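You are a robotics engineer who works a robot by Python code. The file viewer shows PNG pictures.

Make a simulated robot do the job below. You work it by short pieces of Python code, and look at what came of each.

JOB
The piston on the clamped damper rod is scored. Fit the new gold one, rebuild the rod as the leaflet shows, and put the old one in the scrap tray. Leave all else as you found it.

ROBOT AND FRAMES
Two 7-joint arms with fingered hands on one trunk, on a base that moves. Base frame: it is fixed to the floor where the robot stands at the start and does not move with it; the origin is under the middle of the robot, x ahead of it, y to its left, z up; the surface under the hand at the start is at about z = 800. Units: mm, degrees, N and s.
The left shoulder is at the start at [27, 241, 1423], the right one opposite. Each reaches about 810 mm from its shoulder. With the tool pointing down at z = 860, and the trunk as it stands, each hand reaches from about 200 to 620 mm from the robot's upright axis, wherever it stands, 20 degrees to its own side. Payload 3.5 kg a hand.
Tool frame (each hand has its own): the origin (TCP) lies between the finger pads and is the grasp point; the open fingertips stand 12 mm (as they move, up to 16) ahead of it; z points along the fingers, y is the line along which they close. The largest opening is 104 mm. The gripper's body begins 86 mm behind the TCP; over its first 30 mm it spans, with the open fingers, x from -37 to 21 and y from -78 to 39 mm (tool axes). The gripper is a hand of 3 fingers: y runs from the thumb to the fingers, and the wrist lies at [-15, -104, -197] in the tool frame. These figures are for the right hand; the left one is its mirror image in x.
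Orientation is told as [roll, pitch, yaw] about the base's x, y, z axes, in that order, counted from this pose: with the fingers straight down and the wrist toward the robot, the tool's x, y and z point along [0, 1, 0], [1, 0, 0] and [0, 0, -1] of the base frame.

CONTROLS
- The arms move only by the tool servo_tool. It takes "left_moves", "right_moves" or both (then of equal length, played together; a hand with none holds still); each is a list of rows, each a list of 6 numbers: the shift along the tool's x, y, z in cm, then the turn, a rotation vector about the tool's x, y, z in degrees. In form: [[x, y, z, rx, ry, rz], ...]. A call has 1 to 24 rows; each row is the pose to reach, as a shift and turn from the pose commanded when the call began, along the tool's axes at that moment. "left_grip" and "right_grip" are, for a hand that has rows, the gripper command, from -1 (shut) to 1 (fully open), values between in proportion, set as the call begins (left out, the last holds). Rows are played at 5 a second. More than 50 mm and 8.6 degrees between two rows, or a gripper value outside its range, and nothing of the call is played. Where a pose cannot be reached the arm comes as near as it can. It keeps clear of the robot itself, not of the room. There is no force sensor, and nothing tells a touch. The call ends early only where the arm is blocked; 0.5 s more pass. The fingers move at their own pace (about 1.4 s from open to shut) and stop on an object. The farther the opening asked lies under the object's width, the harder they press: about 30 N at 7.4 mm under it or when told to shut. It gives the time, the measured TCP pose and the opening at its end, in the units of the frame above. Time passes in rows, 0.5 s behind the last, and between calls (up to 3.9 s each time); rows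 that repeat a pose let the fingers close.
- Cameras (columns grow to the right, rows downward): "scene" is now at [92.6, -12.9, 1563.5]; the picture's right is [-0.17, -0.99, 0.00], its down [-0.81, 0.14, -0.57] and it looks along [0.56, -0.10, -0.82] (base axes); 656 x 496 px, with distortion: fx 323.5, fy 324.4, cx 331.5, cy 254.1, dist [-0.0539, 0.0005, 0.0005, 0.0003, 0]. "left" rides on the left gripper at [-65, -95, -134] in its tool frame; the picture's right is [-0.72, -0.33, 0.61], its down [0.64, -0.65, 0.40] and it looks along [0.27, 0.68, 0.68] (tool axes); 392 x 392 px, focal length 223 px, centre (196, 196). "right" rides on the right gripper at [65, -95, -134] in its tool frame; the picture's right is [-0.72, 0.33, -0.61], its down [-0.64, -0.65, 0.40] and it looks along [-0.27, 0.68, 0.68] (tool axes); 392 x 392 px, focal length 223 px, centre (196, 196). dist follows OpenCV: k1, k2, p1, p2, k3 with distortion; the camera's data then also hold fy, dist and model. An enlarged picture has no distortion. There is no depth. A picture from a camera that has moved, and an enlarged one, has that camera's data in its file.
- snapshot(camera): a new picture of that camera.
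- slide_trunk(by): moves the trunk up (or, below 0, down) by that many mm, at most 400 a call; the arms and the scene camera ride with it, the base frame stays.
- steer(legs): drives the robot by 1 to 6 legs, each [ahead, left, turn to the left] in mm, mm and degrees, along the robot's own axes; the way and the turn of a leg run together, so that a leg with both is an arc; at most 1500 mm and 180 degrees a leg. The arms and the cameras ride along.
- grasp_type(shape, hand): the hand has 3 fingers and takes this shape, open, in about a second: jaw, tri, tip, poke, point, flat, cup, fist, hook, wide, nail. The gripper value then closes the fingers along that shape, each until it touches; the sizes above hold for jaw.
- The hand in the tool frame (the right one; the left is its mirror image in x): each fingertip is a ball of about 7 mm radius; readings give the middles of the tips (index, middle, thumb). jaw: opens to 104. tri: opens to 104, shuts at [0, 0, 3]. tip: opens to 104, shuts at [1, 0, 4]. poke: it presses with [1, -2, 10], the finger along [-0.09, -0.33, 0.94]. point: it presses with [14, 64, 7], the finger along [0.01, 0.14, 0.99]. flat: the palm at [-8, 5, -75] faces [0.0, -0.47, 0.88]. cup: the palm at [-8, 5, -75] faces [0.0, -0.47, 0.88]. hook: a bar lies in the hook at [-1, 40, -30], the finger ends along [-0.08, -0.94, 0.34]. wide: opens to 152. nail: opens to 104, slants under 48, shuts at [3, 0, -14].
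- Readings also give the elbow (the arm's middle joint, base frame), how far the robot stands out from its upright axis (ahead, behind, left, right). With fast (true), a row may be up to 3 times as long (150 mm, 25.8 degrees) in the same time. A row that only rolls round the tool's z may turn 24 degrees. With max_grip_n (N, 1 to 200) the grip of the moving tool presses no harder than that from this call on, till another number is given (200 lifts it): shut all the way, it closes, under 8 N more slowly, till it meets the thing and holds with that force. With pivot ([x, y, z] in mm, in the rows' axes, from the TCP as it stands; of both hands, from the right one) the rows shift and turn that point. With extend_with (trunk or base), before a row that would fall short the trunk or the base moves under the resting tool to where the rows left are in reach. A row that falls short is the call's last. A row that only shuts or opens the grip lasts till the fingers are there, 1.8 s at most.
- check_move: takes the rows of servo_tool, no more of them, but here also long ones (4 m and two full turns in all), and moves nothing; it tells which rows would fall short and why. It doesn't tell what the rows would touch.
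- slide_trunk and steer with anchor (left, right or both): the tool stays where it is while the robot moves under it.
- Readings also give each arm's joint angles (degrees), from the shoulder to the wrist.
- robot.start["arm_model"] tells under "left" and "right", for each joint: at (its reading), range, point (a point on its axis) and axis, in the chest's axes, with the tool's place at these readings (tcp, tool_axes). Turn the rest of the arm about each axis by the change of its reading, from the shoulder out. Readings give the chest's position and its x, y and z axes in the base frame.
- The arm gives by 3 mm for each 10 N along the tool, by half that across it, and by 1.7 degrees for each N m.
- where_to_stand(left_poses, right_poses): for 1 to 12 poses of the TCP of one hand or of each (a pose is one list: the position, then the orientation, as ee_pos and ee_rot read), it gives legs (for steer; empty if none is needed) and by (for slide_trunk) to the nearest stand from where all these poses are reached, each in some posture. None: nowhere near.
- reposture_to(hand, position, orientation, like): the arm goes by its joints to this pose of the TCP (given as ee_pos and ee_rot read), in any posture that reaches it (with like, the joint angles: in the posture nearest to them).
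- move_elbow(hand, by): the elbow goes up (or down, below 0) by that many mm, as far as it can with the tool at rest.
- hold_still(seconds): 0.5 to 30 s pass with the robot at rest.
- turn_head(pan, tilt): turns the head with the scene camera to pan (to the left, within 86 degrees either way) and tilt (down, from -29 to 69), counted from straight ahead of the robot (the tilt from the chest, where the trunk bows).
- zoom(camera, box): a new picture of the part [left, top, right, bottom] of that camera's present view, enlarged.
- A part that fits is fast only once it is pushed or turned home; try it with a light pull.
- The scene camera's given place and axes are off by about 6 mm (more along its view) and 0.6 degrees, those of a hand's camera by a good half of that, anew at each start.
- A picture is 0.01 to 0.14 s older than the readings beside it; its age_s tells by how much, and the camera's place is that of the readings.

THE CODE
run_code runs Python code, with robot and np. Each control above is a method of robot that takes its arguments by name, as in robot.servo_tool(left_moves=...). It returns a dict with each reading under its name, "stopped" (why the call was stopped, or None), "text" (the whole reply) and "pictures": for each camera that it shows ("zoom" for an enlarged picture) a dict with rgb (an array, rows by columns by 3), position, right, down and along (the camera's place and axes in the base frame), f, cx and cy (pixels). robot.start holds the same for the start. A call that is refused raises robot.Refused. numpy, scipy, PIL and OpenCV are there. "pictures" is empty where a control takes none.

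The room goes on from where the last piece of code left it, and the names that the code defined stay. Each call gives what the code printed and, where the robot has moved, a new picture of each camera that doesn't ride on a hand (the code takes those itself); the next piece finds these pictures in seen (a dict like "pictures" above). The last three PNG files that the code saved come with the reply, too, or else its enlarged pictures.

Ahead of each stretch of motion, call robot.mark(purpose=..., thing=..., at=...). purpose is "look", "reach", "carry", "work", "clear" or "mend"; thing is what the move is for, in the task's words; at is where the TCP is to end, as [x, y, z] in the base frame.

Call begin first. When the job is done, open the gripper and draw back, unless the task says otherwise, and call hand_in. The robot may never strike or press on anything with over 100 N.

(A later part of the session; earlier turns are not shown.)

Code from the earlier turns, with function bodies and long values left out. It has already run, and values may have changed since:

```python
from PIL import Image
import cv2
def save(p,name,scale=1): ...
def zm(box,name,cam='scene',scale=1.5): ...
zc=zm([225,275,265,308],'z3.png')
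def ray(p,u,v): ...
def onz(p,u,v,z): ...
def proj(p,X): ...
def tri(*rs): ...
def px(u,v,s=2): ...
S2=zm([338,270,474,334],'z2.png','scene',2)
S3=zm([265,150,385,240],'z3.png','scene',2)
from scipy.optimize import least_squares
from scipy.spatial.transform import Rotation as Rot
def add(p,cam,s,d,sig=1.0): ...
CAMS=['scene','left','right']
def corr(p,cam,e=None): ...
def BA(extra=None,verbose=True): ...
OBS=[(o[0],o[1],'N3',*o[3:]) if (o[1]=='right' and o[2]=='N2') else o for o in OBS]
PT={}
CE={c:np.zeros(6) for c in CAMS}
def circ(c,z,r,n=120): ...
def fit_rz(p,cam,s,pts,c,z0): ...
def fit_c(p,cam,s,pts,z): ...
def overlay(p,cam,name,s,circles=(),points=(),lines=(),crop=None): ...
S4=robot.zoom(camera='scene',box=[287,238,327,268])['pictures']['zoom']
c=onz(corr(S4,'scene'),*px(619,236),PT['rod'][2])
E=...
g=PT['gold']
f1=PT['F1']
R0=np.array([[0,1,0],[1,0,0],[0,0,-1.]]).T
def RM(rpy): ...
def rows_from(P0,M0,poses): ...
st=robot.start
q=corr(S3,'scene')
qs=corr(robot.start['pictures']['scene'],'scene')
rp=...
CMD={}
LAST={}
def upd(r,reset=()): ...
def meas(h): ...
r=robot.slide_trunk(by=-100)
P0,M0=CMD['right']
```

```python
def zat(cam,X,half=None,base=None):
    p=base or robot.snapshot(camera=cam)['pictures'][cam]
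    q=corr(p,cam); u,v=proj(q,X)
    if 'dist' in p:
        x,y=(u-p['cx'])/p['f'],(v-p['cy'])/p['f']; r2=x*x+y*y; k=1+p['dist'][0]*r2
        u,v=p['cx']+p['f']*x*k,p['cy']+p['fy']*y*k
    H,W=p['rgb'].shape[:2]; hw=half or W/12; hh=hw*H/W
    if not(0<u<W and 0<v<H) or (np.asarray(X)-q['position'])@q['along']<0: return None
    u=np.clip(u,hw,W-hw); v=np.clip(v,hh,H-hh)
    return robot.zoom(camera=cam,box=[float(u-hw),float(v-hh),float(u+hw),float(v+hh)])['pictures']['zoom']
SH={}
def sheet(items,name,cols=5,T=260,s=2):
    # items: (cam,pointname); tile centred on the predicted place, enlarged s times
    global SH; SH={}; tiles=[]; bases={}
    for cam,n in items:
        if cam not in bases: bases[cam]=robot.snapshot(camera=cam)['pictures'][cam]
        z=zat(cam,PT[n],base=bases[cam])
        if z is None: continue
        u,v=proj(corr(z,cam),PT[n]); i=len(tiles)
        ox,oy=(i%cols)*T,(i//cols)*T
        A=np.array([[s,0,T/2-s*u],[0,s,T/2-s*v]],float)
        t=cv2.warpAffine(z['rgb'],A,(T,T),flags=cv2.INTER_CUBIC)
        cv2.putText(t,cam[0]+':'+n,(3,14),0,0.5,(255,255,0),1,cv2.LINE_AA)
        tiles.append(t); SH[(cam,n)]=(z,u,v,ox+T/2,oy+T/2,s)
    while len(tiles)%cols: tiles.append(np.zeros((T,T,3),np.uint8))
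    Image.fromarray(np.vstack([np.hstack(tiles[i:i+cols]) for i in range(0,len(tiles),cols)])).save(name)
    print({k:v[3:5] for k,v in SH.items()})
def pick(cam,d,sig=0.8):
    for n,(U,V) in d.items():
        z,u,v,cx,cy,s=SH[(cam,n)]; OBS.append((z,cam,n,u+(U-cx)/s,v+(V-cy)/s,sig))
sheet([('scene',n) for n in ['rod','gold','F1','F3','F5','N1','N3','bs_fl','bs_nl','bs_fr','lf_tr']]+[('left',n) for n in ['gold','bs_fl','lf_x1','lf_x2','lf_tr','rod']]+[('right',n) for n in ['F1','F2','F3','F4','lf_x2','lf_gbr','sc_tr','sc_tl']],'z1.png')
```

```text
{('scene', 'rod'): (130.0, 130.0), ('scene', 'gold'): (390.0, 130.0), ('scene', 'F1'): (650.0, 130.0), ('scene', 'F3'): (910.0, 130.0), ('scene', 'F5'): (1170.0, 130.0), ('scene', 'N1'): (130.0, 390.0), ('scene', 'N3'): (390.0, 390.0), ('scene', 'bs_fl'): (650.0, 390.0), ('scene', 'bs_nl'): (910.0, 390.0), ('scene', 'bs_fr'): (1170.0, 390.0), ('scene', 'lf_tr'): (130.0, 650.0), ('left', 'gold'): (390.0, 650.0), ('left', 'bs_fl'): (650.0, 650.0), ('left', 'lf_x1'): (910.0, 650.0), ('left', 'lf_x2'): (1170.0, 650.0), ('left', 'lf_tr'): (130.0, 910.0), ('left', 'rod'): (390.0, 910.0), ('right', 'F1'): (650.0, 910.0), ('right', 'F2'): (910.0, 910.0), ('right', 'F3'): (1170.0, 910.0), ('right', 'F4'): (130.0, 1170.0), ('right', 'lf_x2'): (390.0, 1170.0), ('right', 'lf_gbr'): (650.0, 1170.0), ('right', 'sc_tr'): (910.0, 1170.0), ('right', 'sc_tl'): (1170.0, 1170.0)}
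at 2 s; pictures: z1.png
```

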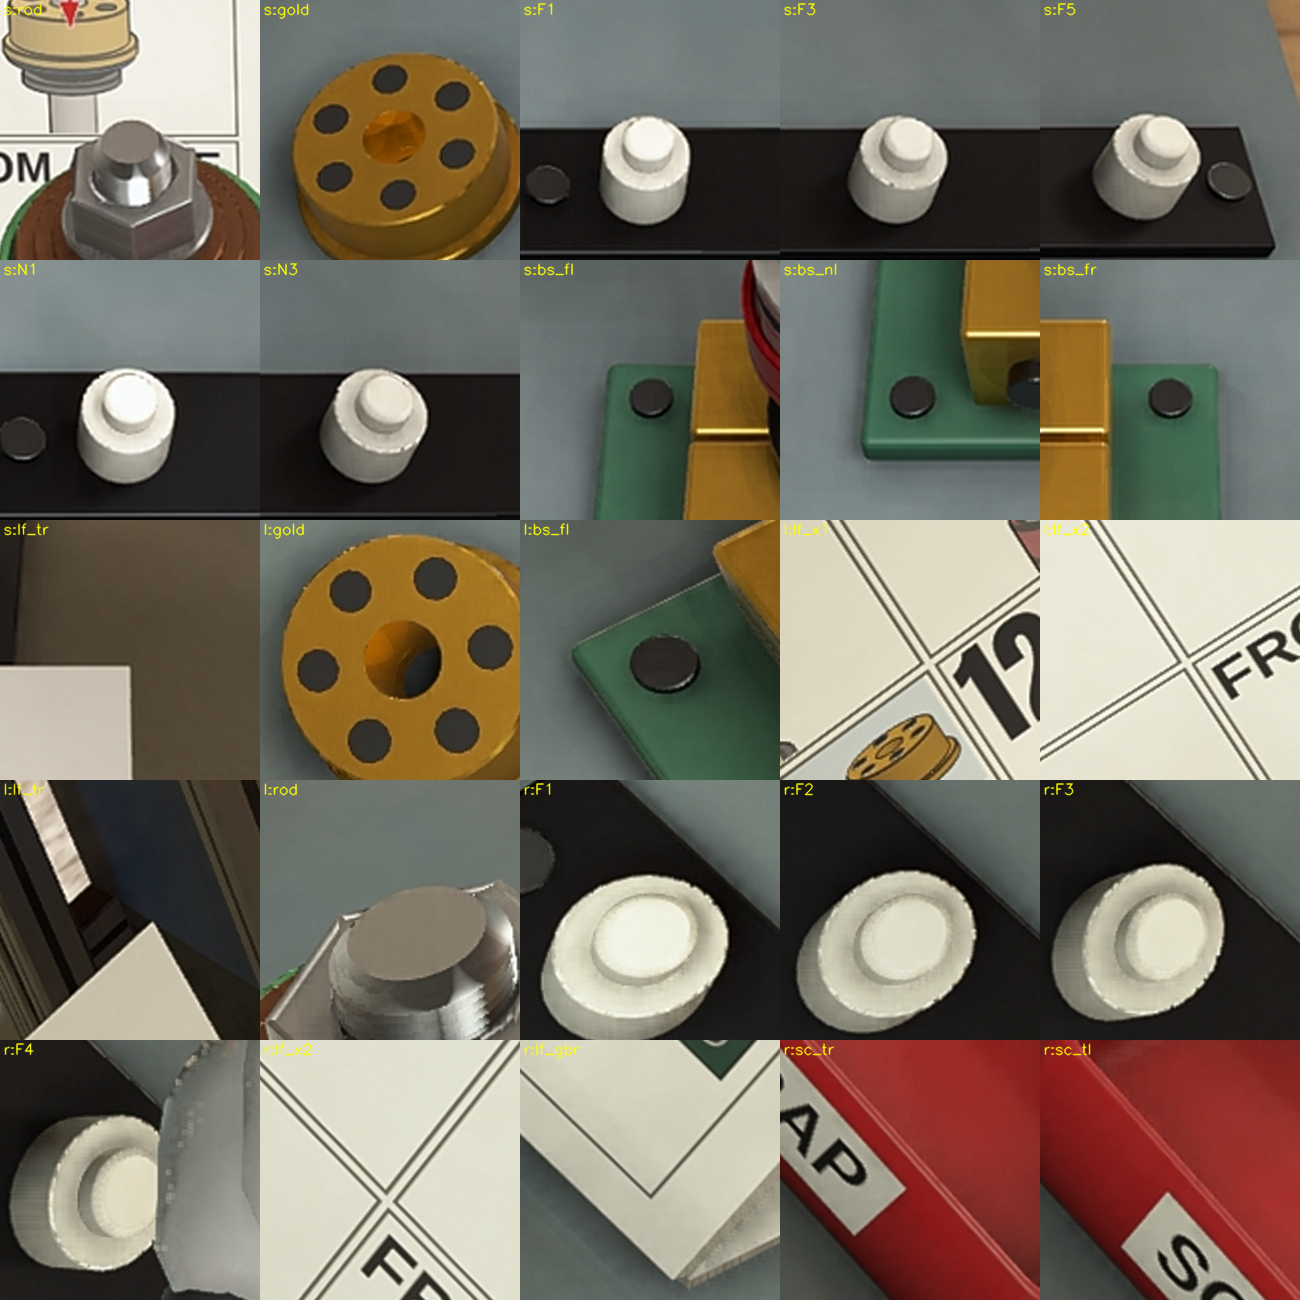

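```python
pick('scene',{'rod':(131,142),'gold':(394,137),'F1':(649,139),'F3':(907,138),'F5':(1165,136),'N1':(130,398),'N3':(385,398),'bs_fl':(651,397),'bs_nl':(912,396),'bs_fr':(1170,397),'lf_tr':(131,667)})
pick('left',{'gold':(403,659),'bs_fl':(665,661),'lf_x1':(929,663),'lf_x2':(1187,664),'lf_tr':(152,923),'rod':(416,933)})
pick('right',{'F1':(645,936),'F2':(907,935),'F3':(1169,934),'lf_x2':(387,1200),'lf_gbr':(651,1197),'sc_tr':(906,1189),'sc_tl':(1168,1192)})
BA()
```

```text
scene [  4.16  -1.53 -13.42   0.31   0.42  -0.41] [1.73 1.75 2.1  0.09 0.09 0.13]
left [-0.29  4.6  -3.31 -0.51  0.67 -0.31] [1.56 1.55 1.98 0.13 0.09 0.11]
right [ 1.64 -1.68  8.6  -0.72  0.09 -0.22] [1.61 1.56 1.99 0.12 0.11 0.12]
F1 [ 493.58 -151.07  827.65] [2.   1.61 2.3 ]
F2 [ 483.14 -215.77  827.64] [2.02 1.67 2.32]
F3 [ 472.46 -280.9   827.64] [2.05 1.77 2.31]
F4 [ 461.51 -345.25  827.64] [2.13 1.9  2.32]
F5 [ 450.56 -410.65  827.68] [2.16 2.02 2.32]
N1 [ 400.7  -135.46  827.65] [1.91 1.61 2.32]
N3 [ 379.21 -264.98  827.63] [1.94 1.73 2.31]
bs_fl [531.01   8.76 812.97] [2.08 1.6  2.25]
bs_fr [514.43 -93.09 812.92] [2.06 1.62 2.25]
bs_nl [480.36  17.5  812.93] [2.01 1.59 2.26]
gold [532.28 135.87 819.71] [2.25 1.67 2.74]
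lf_e1 [662.04 -71.66 966.04] [2.25 1.72 2.13]
lf_e2 [617.97 -64.54 891.26] [2.2  1.69 2.28]
lf_foot [759.76 -98.44 804.27] [3.62 1.9  3.95]
lf_gbr [576.25 -58.04 813.16] [2.1  1.67 2.34]
lf_gtr [ 705.66  -78.84 1039.69] [2.33 1.76 2.01]
lf_tr [ 719.43  -90.2  1066.59] [2.21 1.76 1.83]
lf_x1 [673.24  -6.83 965.18] [2.21 1.71 1.97]
lf_x2 [629.82   0.04 888.87] [2.07 1.67 1.94]
rod [ 499.86  -37.18 1026.66] [1.92 1.57 1.97]
rsF1 [ 497.44 -132.38  809.26] [2.09 1.67 2.8 ]
rsF2 [ 447.92 -430.72  809.76] [2.28 2.34 3.28]
sc_bl [ 758.66 -177.17  814.1 ] [2.93 1.98 3.01]
sc_br [ 748.64 -246.69  811.96] [2.93 2.1  3.03]
sc_tl [ 760.23 -177.57  832.05] [2.65 1.87 2.44]
sc_tr [ 747.51 -245.85  833.28] [2.75 1.94 2.59]
rms 0.6334996554787525
at 2 s; pictures: none, as the robot has not moved
```

```python
from scipy.spatial.transform import Slerp
from scipy.interpolate import CubicSpline, PchipInterpolator
def path(h,wps,v=40,w=7.5,n=None,smooth=True):
    # wps: list of (P,M); returns list of poses, eased, through the waypoints
    P0,M0=CMD[h]; Ps=np.array([P0]+[np.array(p,float) for p,_ in wps]); Ms=Rot.from_matrix([M0]+[m for _,m in wps])
    seg=[max(np.linalg.norm(Ps[i+1]-Ps[i])/v,np.degrees((Ms[i].inv()*Ms[i+1]).magnitude())/w,1e-3) for i in range(len(wps))]
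    t=np.concatenate([[0],np.cumsum(seg)]); sl=Slerp(t,Ms)
    ip=PchipInterpolator(t,Ps) if (smooth and len(wps)>1) else (lambda s:np.array([np.interp(s,t,Ps[:,k]) for k in range(3)]))
    N=n or max(1,int(np.ceil(t[-1]*1.3)))
    while True:
        u=np.arange(1,N+1)/N; a=0.22
        e=np.where(u<a,u*u/(2*a*(1-a)),np.where(u>1-a,1-(1-u)**2/(2*a*(1-a)),(u-a/2)/(1-a)))
        out=[(np.array(ip(s)),sl(s).as_matrix()) for s in np.clip(e*t[-1],0,t[-1])]
        al=[(P0,M0)]+out
        ok=all(np.linalg.norm(b[0]-a_[0])<49 and np.degrees(Rot.from_matrix(a_[1].T@b[1]).magnitude())<8.5 for a_,b in zip(al,al[1:]))
        if ok: return out
        N+=1
def play(show=True,**kw):
    poses={h:kw.pop(h) for h in('left','right') if h in kw}
    N=max(len(p) for p in poses.values())
    for h in poses: poses[h]=poses[h]+[poses[h][-1]]*(N-len(poses[h]))
    for i in range(0,N,24):
        a={h+'_moves':rows_from(*CMD[h],p[i:i+24]) for h,p in poses.items()}
        r=robot.servo_tool(**a,**kw); upd(r)
        if r['stopped']:
            print('STOPPED',r['stopped']); print(r['text']); upd(r,tuple(poses)); return r
        for h,p in poses.items(): CMD[h]=p[i:i+24][-1]
    if show:
        for h in poses:
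            print(h,'pos',r[h+'_ee_pos'],'rot',r[h+'_ee_rot'],'err',np.array(r[h+'_ee_pos'])-CMD[h][0],'w',r[h+'_gripper_width'],'tips',r[h+'_fingertips'],'J',r[h+'_joint angles'],'elbow',r[h+'_elbow'],'chest',r['chest position'])
    return r
def chk(h,poses): print(robot.check_move(**{h+'_moves':rows_from(*CMD[h],poses)})['text'])
def G(w): return float(np.clip(w/52-1,-1,1))
def Y(y): return RM([0,0,y])
def TX(a): return Rot.from_euler('x',a,degrees=True).as_matrix()
def camof(h,P,M):
    s=1 if h=='right' else -1
    ax={'left':([-0.7198,-0.3251,0.6134],[0.6395,-0.6541,0.4038],[0.2698,0.683,0.6788]),'right':([-0.7187,0.3267,-0.6138],[-0.6416,-0.6518,0.4043],[-0.2681,0.6843,0.6781])}[h]
    return dict(position=np.array(P)+M@[65*s,-95,-134],right=M@ax[0],down=M@ax[1],along=M@ax[2],f=223,cx=196,cy=196)
head=np.array([500,-37,1003.])
for P,y,t in [([500,145,900],-90,-15),([490,150,900],-75,-15),([490,150,905],-80,-20),([480,140,895],-70,-15)]:
    M=Y(y)@TX(t); c=camof('left',P,M); d=head-c['position']
    print(P,y,t,'z',M[:,2],'cam',c['position'],'px',proj(c,head),'dist',np.linalg.norm(d),'az',np.degrees(np.arctan2(d[1],d[0])),'gold px',proj(c,PT['gold']))
    chk('left',path('left',[(P,M)]))
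```

```text
[500, 145, 900] -90 -15 z [ 0.   -0.26 -0.97] cam [ 435.    271.44 1004.85] px [120.54  99.04] dist 315.22459456833224 az -78.09991006535412 gold px [229.43 288.13]
every row is in reach
left fingertips at the last pose, as now bent (base frame): [[495.0, 88.0, 911.0], [512.0, 87.0, 911.0], [501.0, 202.0, 882.0]]
[490, 150, 900] -75 -15 z [ 0.07 -0.25 -0.97] cam [ 394.49  255.31 1004.85] px [141.03  74.36] dist 310.7779787061268 az -70.15275957417921 gold px [222.01 278.11]
every row is in reach
left fingertips at the last pose, as now bent (base frame): [[499.0, 94.0, 911.0], [516.0, 97.0, 910.0], [476.0, 205.0, 882.0]]
[490, 150, 905] -80 -20 z [ 0.06 -0.34 -0.94] cam [402.53 271.76 998.43] px [146.53  97.13] dist 323.8143304455311 az -72.47968225105512 gold px [226.99 290.  ]
every row is in reach
left fingertips at the last pose, as now bent (base frame): [[494.0, 94.0, 921.0], [511.0, 96.0, 921.0], [481.0, 204.0, 882.0]]
[480, 140, 895] -70 -15 z [ 0.09 -0.24 -0.97] cam [375.67 236.59 999.85] px [138.83  69.34] dist 300.5284910653378 az -65.5615050340697 gold px [212.46 283.8 ]
every row is in reach
left fingertips at the last pose, as now bent (base frame): [[494.0, 85.0, 906.0], [511.0, 89.0, 905.0], [461.0, 193.0, 877.0]]
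at 2 s; pictures: scene
```

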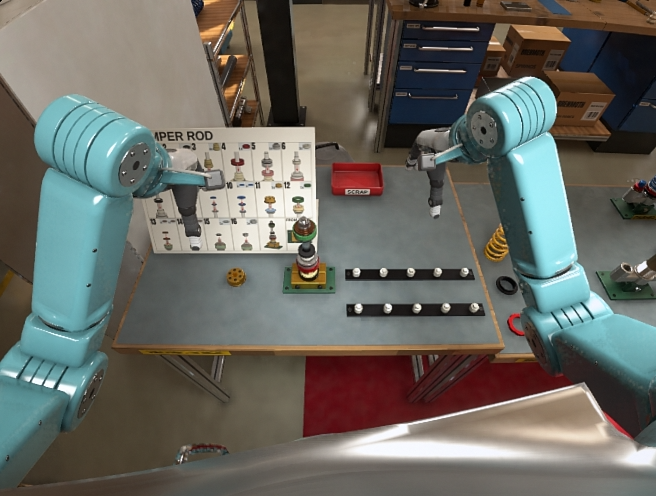

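```python
robot.mark(purpose='reach',thing='nut on the damper rod',at=[500,-37,1065])
r=robot.grasp_type(shape='tri',hand='right'); upd(r); print(r['right_fingertips'],r['right_gripper_width'])
pl_=path('left',[([490,132,903],Y(-75)@TX(-15))])
pr_=path('right',[([500,-37,1065],Y(-39))],n=len(pl_))
r=play(left=pl_,right=pr_,right_grip=G(45),left_grip=G(64))
pl=robot.snapshot(camera='left')['pictures']['left']; pr=robot.snapshot(camera='right')['pictures']['right']
Image.fromarray(np.hstack([pl['rgb'],pr['rgb']])).resize((1568,784),Image.LANCZOS).save('z3.png')
```

```text
[[8.8, 58.1, 4.0], [-9.0, 58.9, 4.3], [-0.2, -59.8, 1.7]] 102.1
left pos [489.5, 132.7, 903.7] rot [0.1, -15.3, -75.1] err [-0.5  0.7  0.7] w 65.5 tips [[-5.7, 39.4, 5.4], [10.7, 38.5, 4.3], [-0.3, -39.9, 2.3]] J [32.2, 25.7, -31.0, 73.7, 82.3, -63.5, -68.1] elbow [197.2, 358.2, 1092.7] chest [19.1, -0.5, 1324.1]
right pos [501.1, -38.7, 1063.1] rot [-0.1, -0.3, -38.8] err [ 1.1 -1.7 -1.9] w 44.6 tips [[9.0, 29.8, 4.4], [-9.5, 29.0, 3.4], [-0.2, -29.8, 3.1]] J [71.0, 6.3, -74.6, 88.7, 30.6, -114.7, 104.1] elbow [323.6, -248.6, 1218.7] chest [19.1, -0.5, 1324.1]
at 6 s; pictures: scene, z3.png
```

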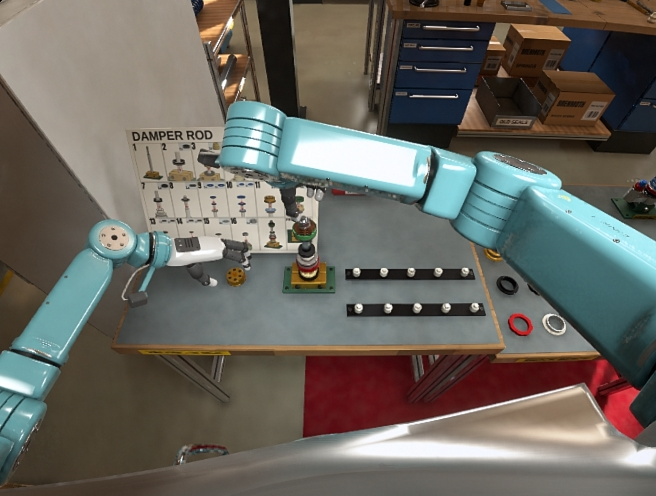

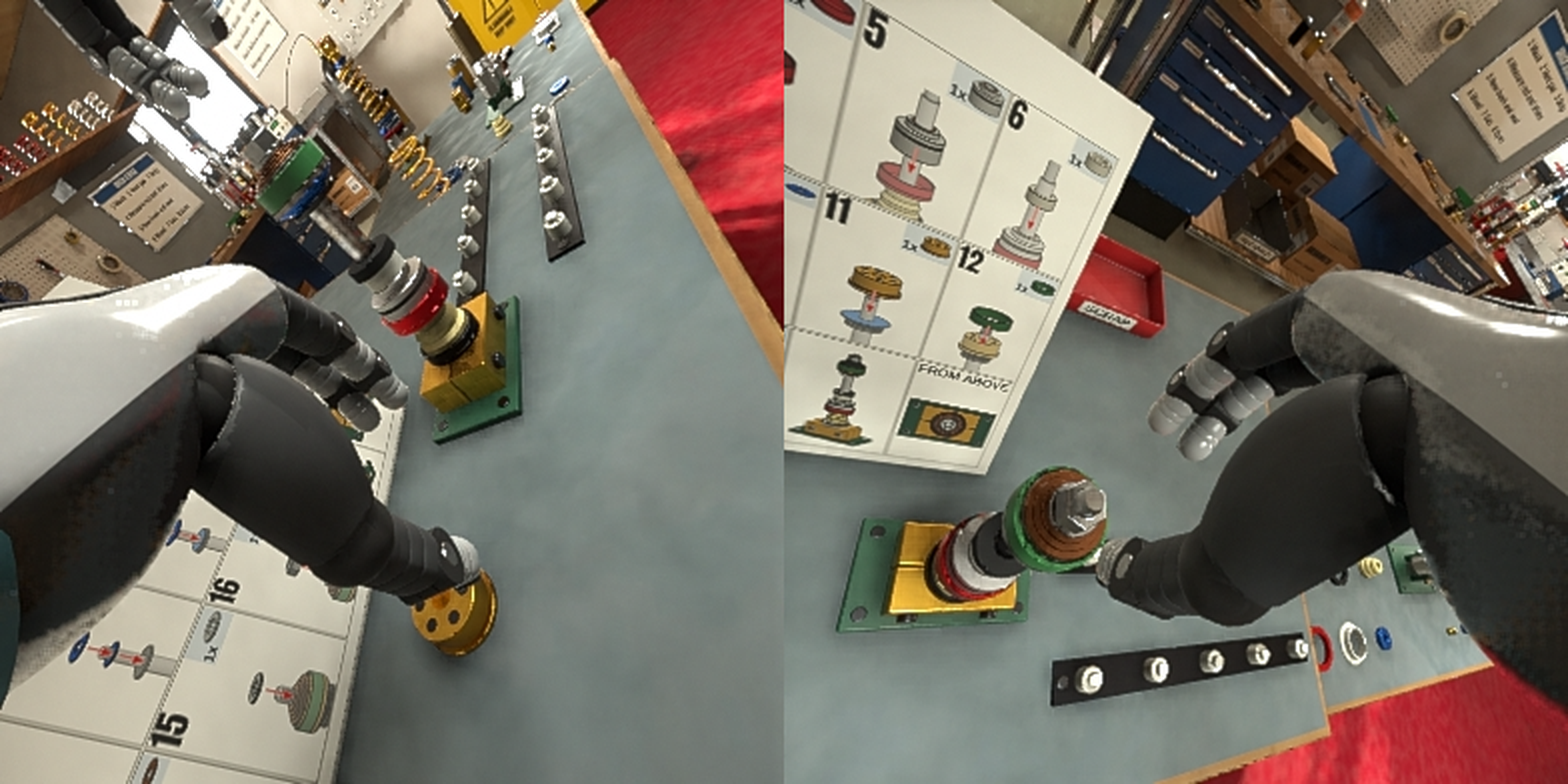

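```python
sheet([('left',n) for n in ['rod','gold','F1','F2','F3','N1','N3','bs_nl','bs_fl']]+[('right',n) for n in ['rod','N1','N2','N3','N5','bs_fl','bs_nl','lf_x1','lf_x2','lf_tr','lf_gbr','sc_tr']]+[('scene','rod')],'z1.png',s=1.5)
_=zm([125,128,235,215],'z2.png','scene',2)
def upright(cam,C,wmm=80,hmm=60,k=14,name=None,grid=True,z=None,half=None):
    # picture on the upright plane through C that faces the camera; k px a mm
    z=z or zat(cam,C,half=half); q=corr(z,cam); C=np.array(C,float)
    d=C-q['position']; d[2]=0; d/=np.linalg.norm(d); rt=np.array([d[1],-d[0],0])
    W,H=int(wmm*k),int(hmm*k); uu,vv=np.meshgrid((np.arange(W)-W/2)/k,(H/2-np.arange(H))/k)
    X=C+uu[...,None]*rt+vv[...,None]*np.array([0,0,1.]); m=proj(q,X).astype(np.float32)
    im=cv2.remap(z['rgb'],m[...,0],m[...,1],cv2.INTER_CUBIC)
    if grid:
        for zz in range(int(C[2]-hmm/2)+1,int(C[2]+hmm/2)+1):
            y=int(round(H/2-(zz-C[2])*k)); L=22 if zz%5==0 else 9
            cv2.line(im,(0,y),(L,y),(255,255,0),1); cv2.line(im,(W-L,y),(W,y),(255,255,0),1)
            if zz%5==0: cv2.putText(im,str(zz),(24,y+4),0,0.45,(255,255,0),1,cv2.LINE_AA)
        for xx in range(-int(wmm/2),int(wmm/2)+1):
            x=int(round(W/2+xx*k)); L=22 if xx%5==0 else 9
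            cv2.line(im,(x,H-L),(x,H),(255,255,0),1); cv2.line(im,(x,0),(x,L),(255,255,0),1)
            if xx%5==0: cv2.putText(im,str(xx),(x-8,H-26),0,0.45,(255,255,0),1,cv2.LINE_AA)
    if name: Image.fromarray(im).save(name)
    return im,z,rt
_=upright('left',[500,-37,1000],70,70,14,'z3.png')
```

```text
{('left', 'rod'): (130.0, 130.0), ('left', 'gold'): (390.0, 130.0), ('left', 'F1'): (650.0, 130.0), ('left', 'F2'): (910.0, 130.0), ('left', 'F3'): (1170.0, 130.0), ('left', 'N1'): (130.0, 390.0), ('left', 'N3'): (390.0, 390.0), ('left', 'bs_nl'): (650.0, 390.0), ('left', 'bs_fl'): (910.0, 390.0), ('right', 'rod'): (1170.0, 390.0), ('right', 'N1'): (130.0, 650.0), ('right', 'N2'): (390.0, 650.0), ('right', 'N3'): (650.0, 650.0), ('right', 'N5'): (910.0, 650.0), ('right', 'bs_fl'): (1170.0, 650.0), ('right', 'bs_nl'): (130.0, 910.0), ('right', 'lf_x1'): (390.0, 910.0), ('right', 'lf_x2'): (650.0, 910.0), ('right', 'lf_tr'): (910.0, 910.0), ('right', 'lf_gbr'): (1170.0, 910.0), ('right', 'sc_tr'): (130.0, 1170.0), ('scene', 'rod'): (390.0, 1170.0)}
at 6 s; pictures: z1.png, z2.png, z3.png
```

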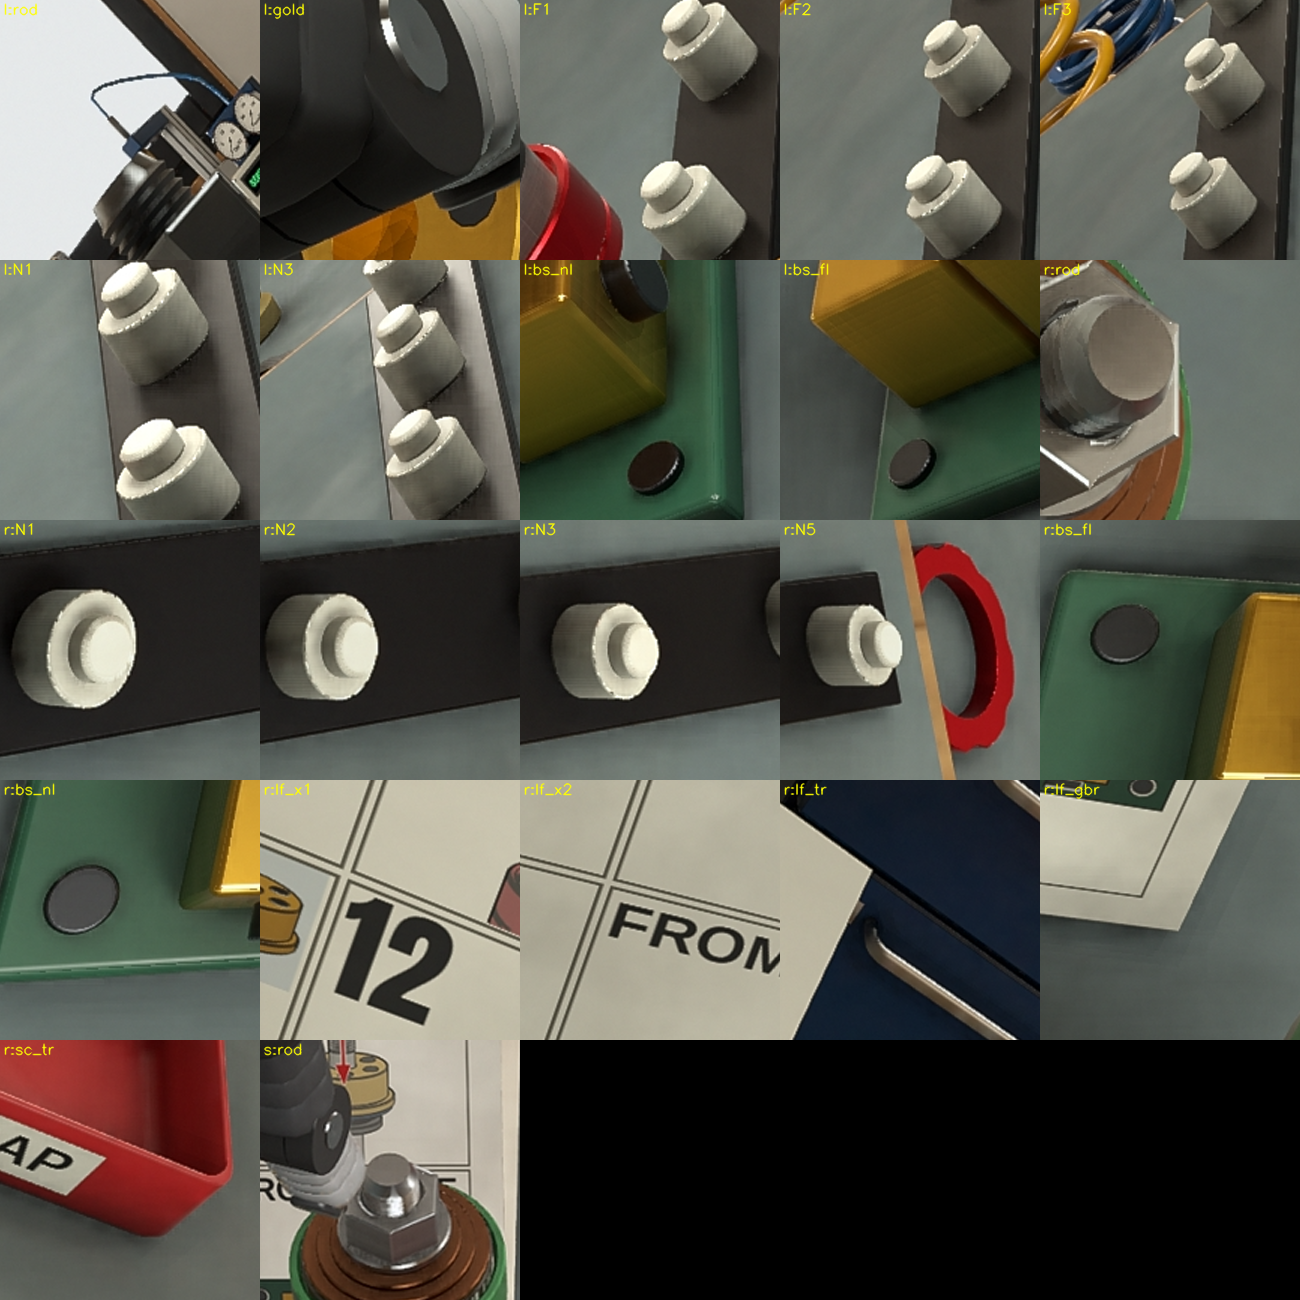

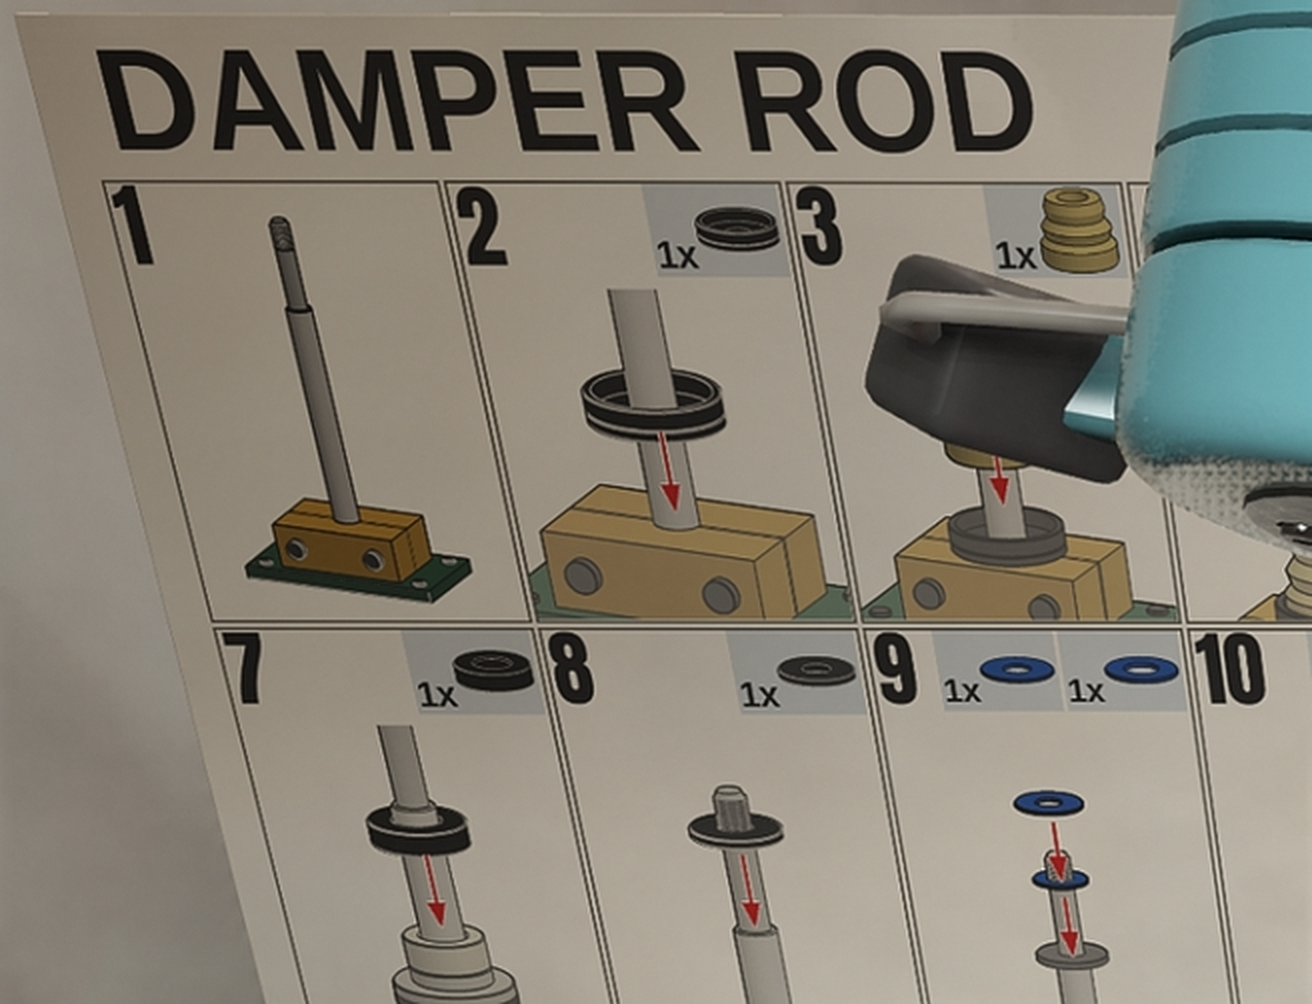

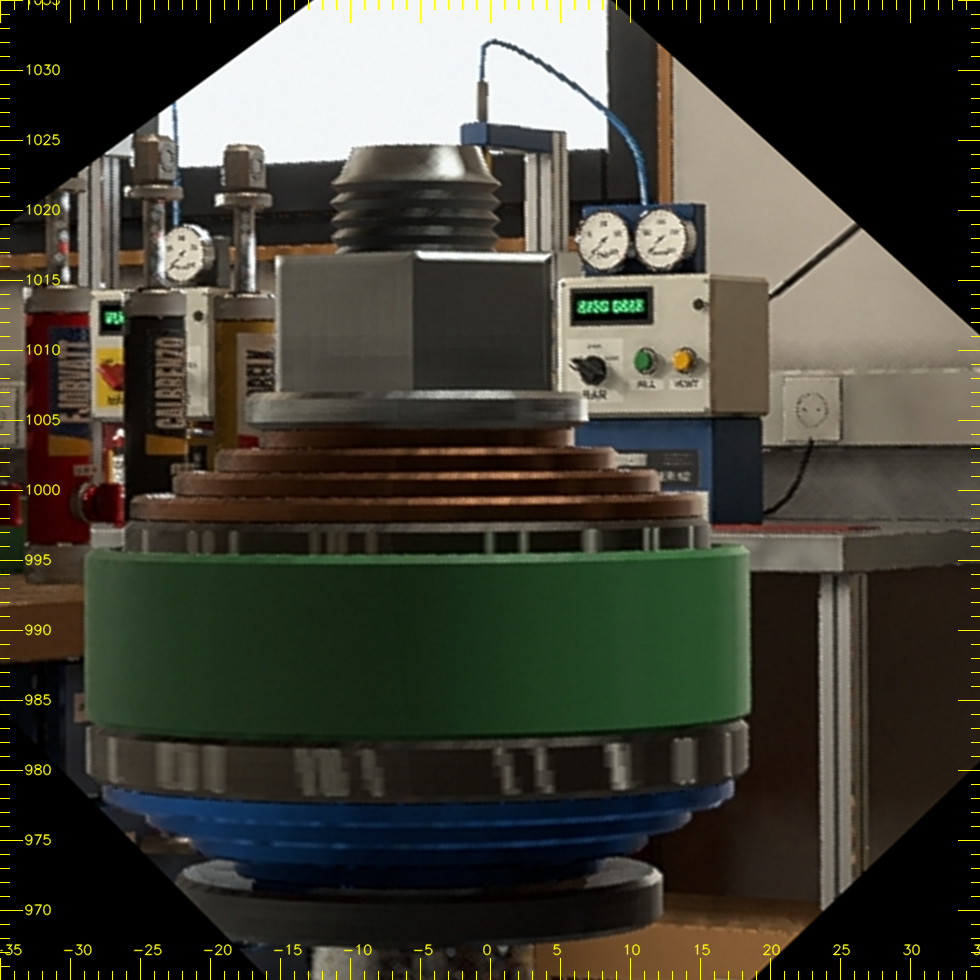

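```python
ZS=_[1]; rt=_[2]
pick('left',{'F1':(659,178),'F2':(924,171),'F3':(1186,167),'N1':(146,438),'N3':(408,425),'bs_nl':(654,466),'bs_fl':(911,463)},1.0)
pick('right',{'rod':(1131,351),'N1':(106,650),'N2':(357,647),'N3':(641,651),'N5':(887,644),'bs_fl':(1125,632),'bs_nl':(81,899),'lf_x1':(347,872),'lf_x2':(609,881),'lf_tr':(872,873),'lf_gbr':(1141,896),'sc_tr':(105,1158)})
pick('scene',{'rod':(391,1168)})
Xr=np.array([500,-37,1000.])+rt*(417-490)/14+np.array([0,0,(490-146)/14])
OBS.append((ZS,'left','rod',*proj(corr(ZS,'left'),Xr),0.8))
BA()
```

```text
scene [ -0.54  -2.07 -10.91   0.47   0.5    0.01] [0.94 1.03 1.36 0.05 0.05 0.06]
left [-1.62  3.81  2.45 -0.26  0.39 -0.12] [1.24 0.61 0.95 0.06 0.05 0.05]
right [ 0.42 -0.42 13.63 -0.41  0.21  0.46] [0.84 0.8  1.15 0.05 0.06 0.05]
F1 [ 500.12 -149.1   821.95] [0.2  0.35 1.52]
F2 [ 488.92 -214.14  821.91] [0.22 0.39 1.53]
F3 [ 477.71 -279.3   821.91] [0.25 0.43 1.53]
F4 [ 466.77 -343.16  822.03] [0.46 0.6  1.53]
F5 [ 455.03 -409.16  822.05] [0.45 0.59 1.53]
N1 [ 406.43 -132.28  822.15] [0.25 0.48 1.52]
N2 [ 394.98 -197.69  822.12] [0.32 0.56 1.53]
N3 [ 383.94 -262.55  822.18] [0.28 0.54 1.52]
N5 [ 360.88 -392.8   822.12] [0.44 0.73 1.53]
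bs_fl [539.75  12.05 807.29] [0.26 0.3  1.52]
bs_fr [521.87 -90.45 807.34] [0.37 0.39 1.53]
bs_nl [488.49  21.3  807.47] [0.27 0.34 1.51]
gold [540.68 139.69 815.91] [0.74 0.39 2.05]
lf_e1 [671.01 -70.21 960.93] [0.81 0.35 1.81]
lf_e2 [626.6  -62.43 885.9 ] [0.73 0.37 1.91]
lf_foot [768.27 -97.2  800.36] [2.7  0.53 3.62]
lf_gbr [584.14 -55.86 808.12] [0.27 0.28 1.61]
lf_gtr [ 715.19  -78.08 1034.92] [0.88 0.35 1.72]
lf_tr [ 727.45  -89.76 1063.39] [0.52 0.32 1.58]
lf_x1 [682.06  -5.09 961.53] [0.58 0.26 1.65]
lf_x2 [638.76   2.33 884.23] [0.29 0.23 1.58]
rod [ 505.62  -34.55 1024.52] [0.24 0.34 1.54]
rsF1 [ 504.67 -129.72  803.32] [0.66 0.49 2.36]
rsF2 [ 453.21 -429.73  801.55] [0.69 1.25 2.64]
sc_bl [ 769.49 -176.76  806.78] [1.57 0.7  2.51]
sc_br [ 759.4  -247.13  803.81] [1.5  0.9  2.47]
sc_tl [ 771.46 -177.47  824.44] [1.03 0.34 1.91]
sc_tr [ 758.09 -246.66  825.26] [0.57 0.41 1.7 ]
rms 1.0882685715288718
  out left rod [ 4.65 -0.67]
  out right F1 [-0.41  2.13]
  out right F2 [0.52 3.51]
  out right F3 [1.28 3.71]
  out right N3 [-1.39  3.64]
  out left lf_tr [ 2.91 -2.16]
  out right lf_gbr [0.75 2.42]
  out left bs_fl [-3.69 -0.06]
  out right F1 [ 0.21 -2.45]
  out right F3 [-1.67 -2.35]
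  out left F3 [-2.21 -0.82]
  out right N3 [-2.28 -1.63]
  out right lf_x2 [-0.34  2.04]
at 6 s; pictures: none, as the robot has not moved
```

```python
FS={c:0. for c in CAMS}; PE={}
def key(p,cam): return (cam,)+tuple(np.round(p['position'],1))+tuple(np.round(p['along'],4))
def corr(p,cam,e=None,fs=None,pe=None):
    e=CE[cam] if e is None else e; fs=FS[cam] if fs is None else fs
    pe=PE.get(key(p,cam),np.zeros(6)) if pe is None else pe
    M=np.stack([p['right'],p['down'],p['along']],1); U,_,Vt=np.linalg.svd(M); M=U@Vt
    M2=Rot.from_rotvec(np.radians(pe[3:])).as_matrix()@M@Rot.from_rotvec(np.radians(e[3:])).as_matrix()
    q=dict(p); q['position']=p['position']+M@e[:3]+pe[:3]; q['right'],q['down'],q['along']=M2.T; q['f']=p['f']*(1+fs/100)
    return q
def BA(extra=None,verbose=True,sp=0.4,sr=0.1,sf=1.0,showpe=False):
    names=sorted({o[2] for o in OBS}); names=[n for n in names if sum(o[2]==n for o in OBS)>=2]
    obs=[o for o in OBS if o[2] in names]; keys=sorted({key(o[0],o[1]) for o in obs}); ks=[key(o[0],o[1]) for o in obs]
    for n in names:
        if n not in PT: PT[n]=tri(*[ray(o[0],o[3],o[4]) for o in obs if o[2]==n])[0]
    x0=np.concatenate([CE[c] for c in CAMS]+[[FS[c] for c in CAMS]]+[PT[n] for n in names]+[PE.get(k,np.zeros(6)) for k in keys]); b=21+3*len(names)
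    pri={'scene':[4,4,7,.4,.4,.4],'left':[2.2,2.2,4,.25,.25,.25],'right':[2.2,2.2,4,.25,.25,.25]}
    rep={k:o[0] for k,o in zip(ks,obs)}; ki=np.array([keys.index(k) for k in ks]); ni=np.array([names.index(o[2]) for o in obs])
    F=np.array([o[0]['f'] for o in obs]); UV=np.array([[o[3]-o[0]['cx'],o[4]-o[0]['cy']] for o in obs]); SG=np.array([o[5] for o in obs])
    Mk=[]
    for k in keys:
        p=rep[k]; U,_,Vt=np.linalg.svd(np.stack([p['right'],p['down'],p['along']],1)); Mk.append(U@Vt)
    Mk=np.array(Mk); Pk=np.array([rep[k]['position'] for k in keys]); ci=np.array([CAMS.index(k[0]) for k in keys])
    def f(x):
        ce=x[:18].reshape(3,6); Pn=x[21:b].reshape(-1,3); pe=x[b:].reshape(-1,6); P=dict(zip(names,Pn))
        M2=Rot.from_rotvec(np.radians(pe[:,3:])).as_matrix()@Mk@Rot.from_rotvec(np.radians(ce[ci,3:])).as_matrix()
        C=Pk+np.einsum('kij,kj->ki',Mk,ce[ci,:3])+pe[:,:3]
        Q=np.einsum('nij,ni->nj',M2[ki],Pn[ni]-C[ki])
        r=list(((Q[:,:2]/Q[:,2:]*(F*(1+x[18:21][ci[ki]]/100))[:,None]-UV)/SG[:,None]).ravel())
        for i,c in enumerate(CAMS): r+=list(ce[i]/pri[c])
        r+=list(x[18:21]/sf); r+=list((pe/[sp,sp,sp,sr,sr,sr]).ravel())
        pg=[P[n][2] for n in names if n[0] in 'FN' and len(n)==2]; r+=list((np.array(pg)-np.mean(pg))/0.2)
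        pg=[P[n][2] for n in names if n.startswith('bs_')]; r+=list((np.array(pg)-np.mean(pg))/0.2)
        if extra: r+=list(extra(P,ce))
        return np.array(r)
    s=least_squares(f,x0); x=s.x; sd=np.sqrt(np.diag(np.linalg.inv(s.jac.T@s.jac)))
    for i,c in enumerate(CAMS):
        CE[c]=x[6*i:6*i+6]; FS[c]=x[18+i]; print(c,CE[c],sd[6*i:6*i+6],'f%%: %.2f +- %.2f'%(FS[c],sd[18+i]))
    for i,n in enumerate(names):
        PT[n]=x[21+3*i:24+3*i]
        if verbose is True or (verbose and n in verbose): print(n,PT[n],sd[21+3*i:24+3*i])
    for i,k in enumerate(keys):
        PE[k]=x[b+6*i:b+6*i+6]
        if showpe: print(k[0],np.array(k[1:4]),PE[k])
    r=s.fun[:2*len(obs)].reshape(-1,2); print('rms',np.sqrt((r**2).mean()),'cost',s.cost)
    for o,rr in zip(obs,r):
        if np.abs(rr).max()>2: print('  out',o[1],o[2],rr)
V=['rod','gold','F1','F2','N1','bs_nl']
BA(verbose=V,showpe=True,sf=0.001); BA(verbose=V,showpe=True)
```

```text
scene [  0.65  -3.26 -10.29   0.49   0.29  -0.06] [1.5  1.54 1.89 0.12 0.12 0.13] f%: -0.00 +- 0.00
left [-0.9   3.05  0.87 -0.26  0.   -0.14] [1.4  0.9  1.24 0.11 0.1  0.1 ] f%: -0.00 +- 0.00
right [ 1.27 -0.56 11.95 -0.12  0.11  0.49] [1.09 1.01 1.41 0.11 0.1  0.11] f%: 0.00 +- 0.00
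F1 [ 500.71 -147.03  825.46] [0.77 0.91 1.9 ]
F2 [ 489.76 -211.74  825.45] [0.84 0.99 1.91]
N1 [ 407.43 -130.87  825.44] [0.81 0.95 1.89]
bs_nl [488.7   22.21 810.43] [0.68 0.78 1.86]
gold [541.33 140.77 818.2 ] [0.99 0.82 2.35]
rod [ 505.38  -33.63 1026.87] [0.61 0.69 1.74]
left [ 369.5   62.  1248. ] [ 0.43  0.12 -0.24  0.03  0.02  0.05]
left [ 372.1   62.5 1345.9] [-0.59 -0.18  0.24 -0.    0.05 -0.06]
left [ 394.9  239.3 1007.7] [ 0.17 -0.07  0.   -0.06  0.03  0.05]
right [ 391.2 -180.1 1219.7] [ 0.53  0.26 -0.41  0.12 -0.09 -0.02]
right [ 393.3 -178.7 1317.4] [-0.22 -0.03  0.46 -0.05  0.03 -0.05]
right [ 467.4   71.9 1197.2] [-0.33 -0.09 -0.1  -0.    0.06 -0.  ]
scene [  92.6  -12.9 1563.5] [ 0.   -0.02  0.06 -0.02 -0.02 -0.01]
scene [ 107.4  -13.  1465.3] [ 0.01 -0.02 -0.   -0.02 -0.02 -0.01]
scene [ 108.6  -12.9 1463.1] [-0.01  0.03 -0.01  0.02  0.01  0.01]
rms 0.4215601891101362 cost 38.00551165468357
scene [ 0.42 -3.38 -8.58  0.49  0.3  -0.06] [1.52 1.56 3.66 0.12 0.12 0.13] f%: -0.33 +- 0.45
left [-0.78  3.04  1.25 -0.28 -0.06 -0.15] [1.42 0.91 1.36 0.12 0.12 0.1 ] f%: -0.31 +- 0.33
right [ 1.34 -0.74 11.28 -0.13  0.13  0.48] [1.09 1.03 1.63 0.11 0.1  0.11] f%: 0.05 +- 0.30
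F1 [ 500.64 -147.    825.63] [0.78 0.91 1.91]
F2 [ 489.68 -211.76  825.64] [0.86 0.99 1.92]
N1 [ 407.29 -130.79  825.62] [0.83 0.95 1.9 ]
bs_nl [488.64  22.39 810.47] [0.69 0.8  1.87]
gold [540.98 140.98 818.81] [1.09 0.86 2.46]
rod [ 505.37  -33.48 1027.08] [0.61 0.7  1.77]
left [ 369.5   62.  1248. ] [ 0.42  0.09 -0.23  0.05  0.01  0.06]
left [ 372.1   62.5 1345.9] [-0.58 -0.14  0.22  0.01  0.04 -0.07]
left [ 394.9  239.3 1007.7] [ 0.16 -0.07  0.01 -0.05  0.05  0.04]
right [ 391.2 -180.1 1219.7] [ 0.54  0.24 -0.4   0.12 -0.09 -0.02]
right [ 393.3 -178.7 1317.4] [-0.25 -0.03  0.52 -0.05  0.03 -0.05]
right [ 467.4   71.9 1197.2] [-0.31 -0.08 -0.16  0.    0.06 -0.  ]
scene [  92.6  -12.9 1563.5] [ 0.04 -0.03  0.01 -0.02 -0.02 -0.01]
scene [ 107.4  -13.  1465.3] [-0.02 -0.01  0.04 -0.02 -0.02 -0.01]
scene [ 108.6  -12.9 1463.1] [-0.01  0.03 -0.01  0.02  0.01  0.01]
rms 0.4202888967195565 cost 37.37950141974053
at 6 s; pictures: none, as the robot has not moved
```

```python
def tips(h):
    P,M=meas(h); return np.array([P+M@np.array(t) for t in LAST[h+'_fingertips']])
def draw_tips(im,z,cam,C,rt,k,h='right',r=7):
    q=corr(z,cam); H,W=im.shape[:2]; n=np.array([-rt[1],rt[0],0]); o=q['position']
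    for T in tips(h):
        s=((C-o)@n)/((T-o)@n); X=o+(T-o)*s
        cv2.circle(im,(int(W/2+((X-C)@rt)*k),int(H/2-(X[2]-C[2])*k)),int(r*k*s),(255,0,255),1,cv2.LINE_AA)
def side(zc,name='z1.png',w=90,h=70,k=12,half=45,hand='right',cam='left',C=None,dt=True):
    C=np.array([*(PT['rod'][:2] if C is None else C),zc]); im,z,rt=upright(cam,C,w,h,k,half=half)
    if dt: draw_tips(im,z,cam,C,rt,k,hand)
    if name: Image.fromarray(im).save(name)
    return im
print(tips('right'))
side(1050,h=80,half=55)
z=zat('right',meas('right')[0],half=80); T=tips('right')
im=overlay(z,'right','z2.png',2.5,points=list(T)+[PT['rod']])
```

```text
[[ 529.98  -50.38 1058.84]
 [ 517.76  -64.29 1059.87]
 [ 477.76  -20.2  1059.84]]
at 6 s; pictures: z1.png, z2.png
```

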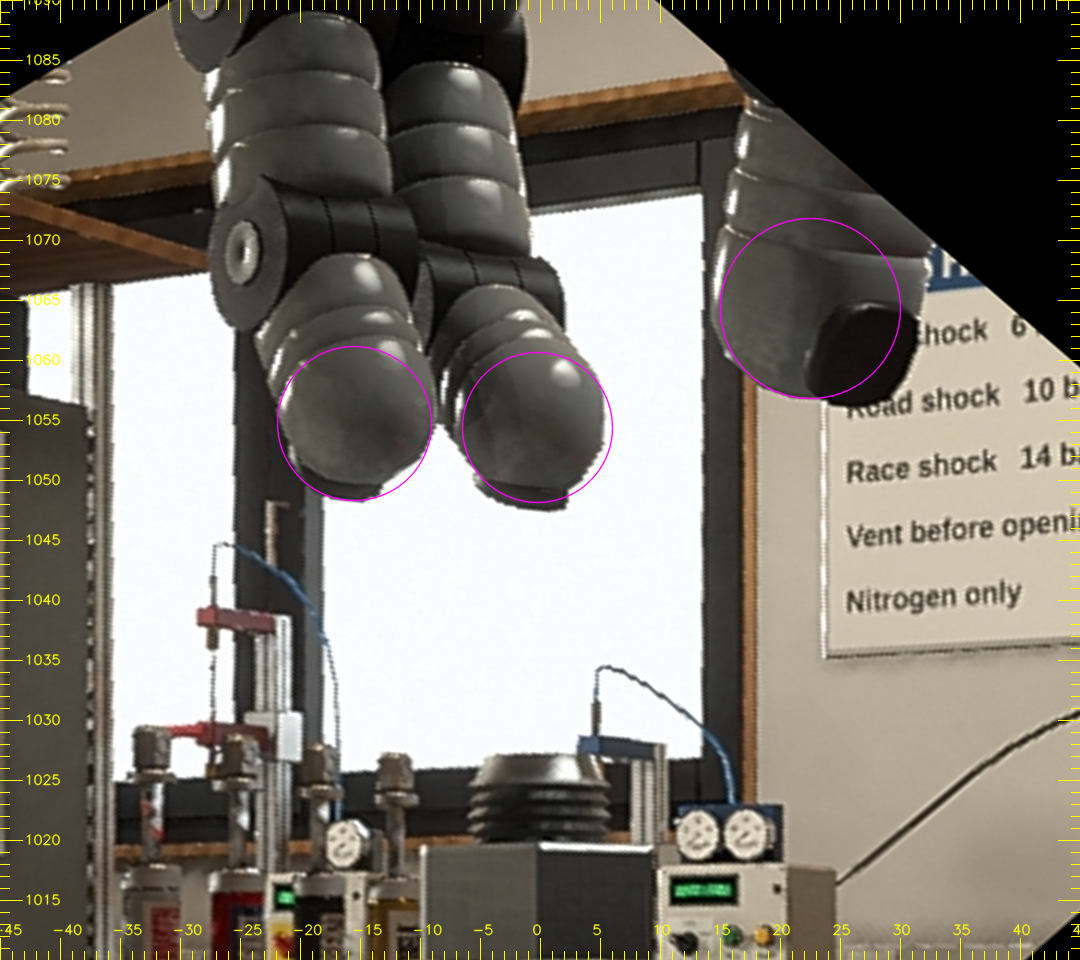

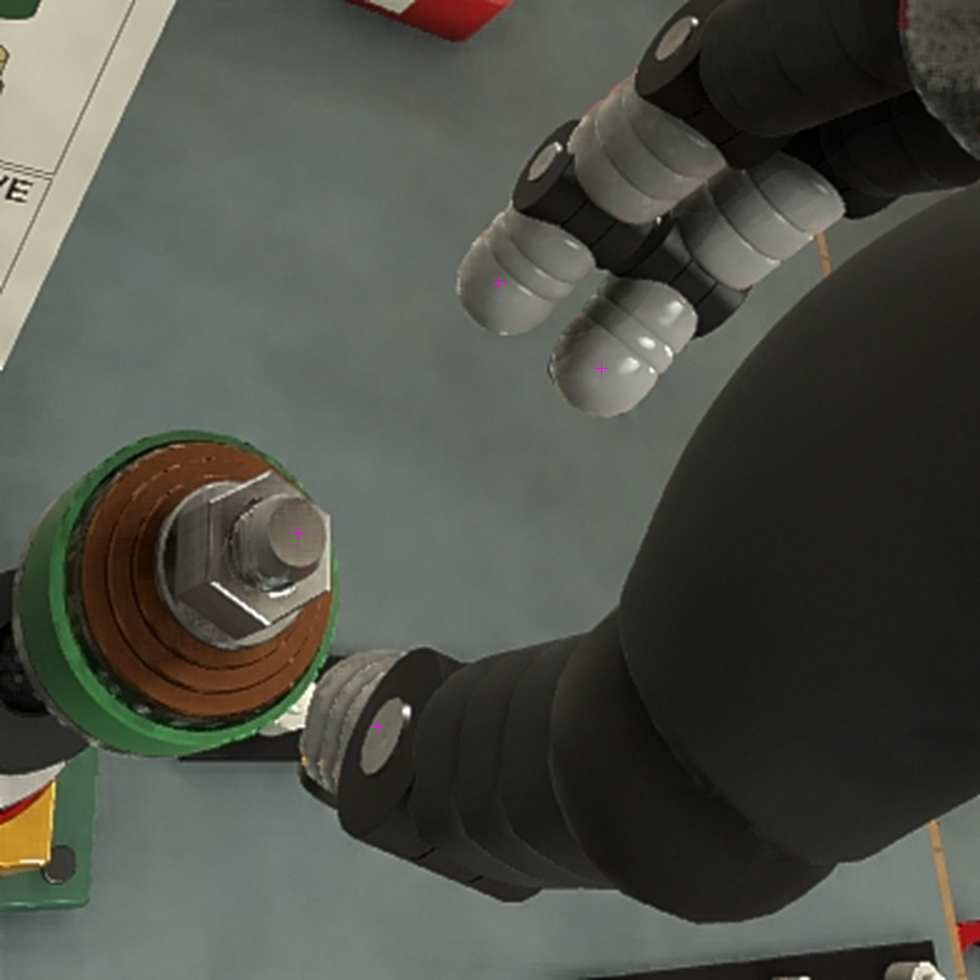

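```python
def err(h): return meas(h)[0]-CMD[h][0]
ROD=PT['rod'].copy()
robot.mark(purpose='reach',thing='nut on the damper rod',at=[505.4,-33.5,1019.3])
e=err('right')*0.6
r=play(right=path('right',[(np.array([505.4,-33.5,1040])-e,Y(-39)),(np.array([505.4,-33.5,1019.3])-e,Y(-39))],v=12),right_grip=G(36))
side(1015,h=60,half=45)
z=zat('right',meas('right')[0],half=60); T=tips('right')
im=overlay(z,'right','z2.png',2.5,points=list(T)+[PT['rod']])
```

```text
right pos [504.2, -31.8, 1020.1] rot [-0.1, -0.3, -38.8] err [-0.54  0.68 -0.34] w 33.6 tips [[8.5, 25.0, 4.5], [-9.9, 24.9, 3.8], [-0.2, -26.9, 2.7]] J [72.2, 5.8, -83.5, 84.1, 34.2, -106.8, 109.6] elbow [320.2, -243.8, 1215.8] chest [19.2, -0.5, 1324.3]
at 7 s; pictures: scene, z1.png, z2.png
```

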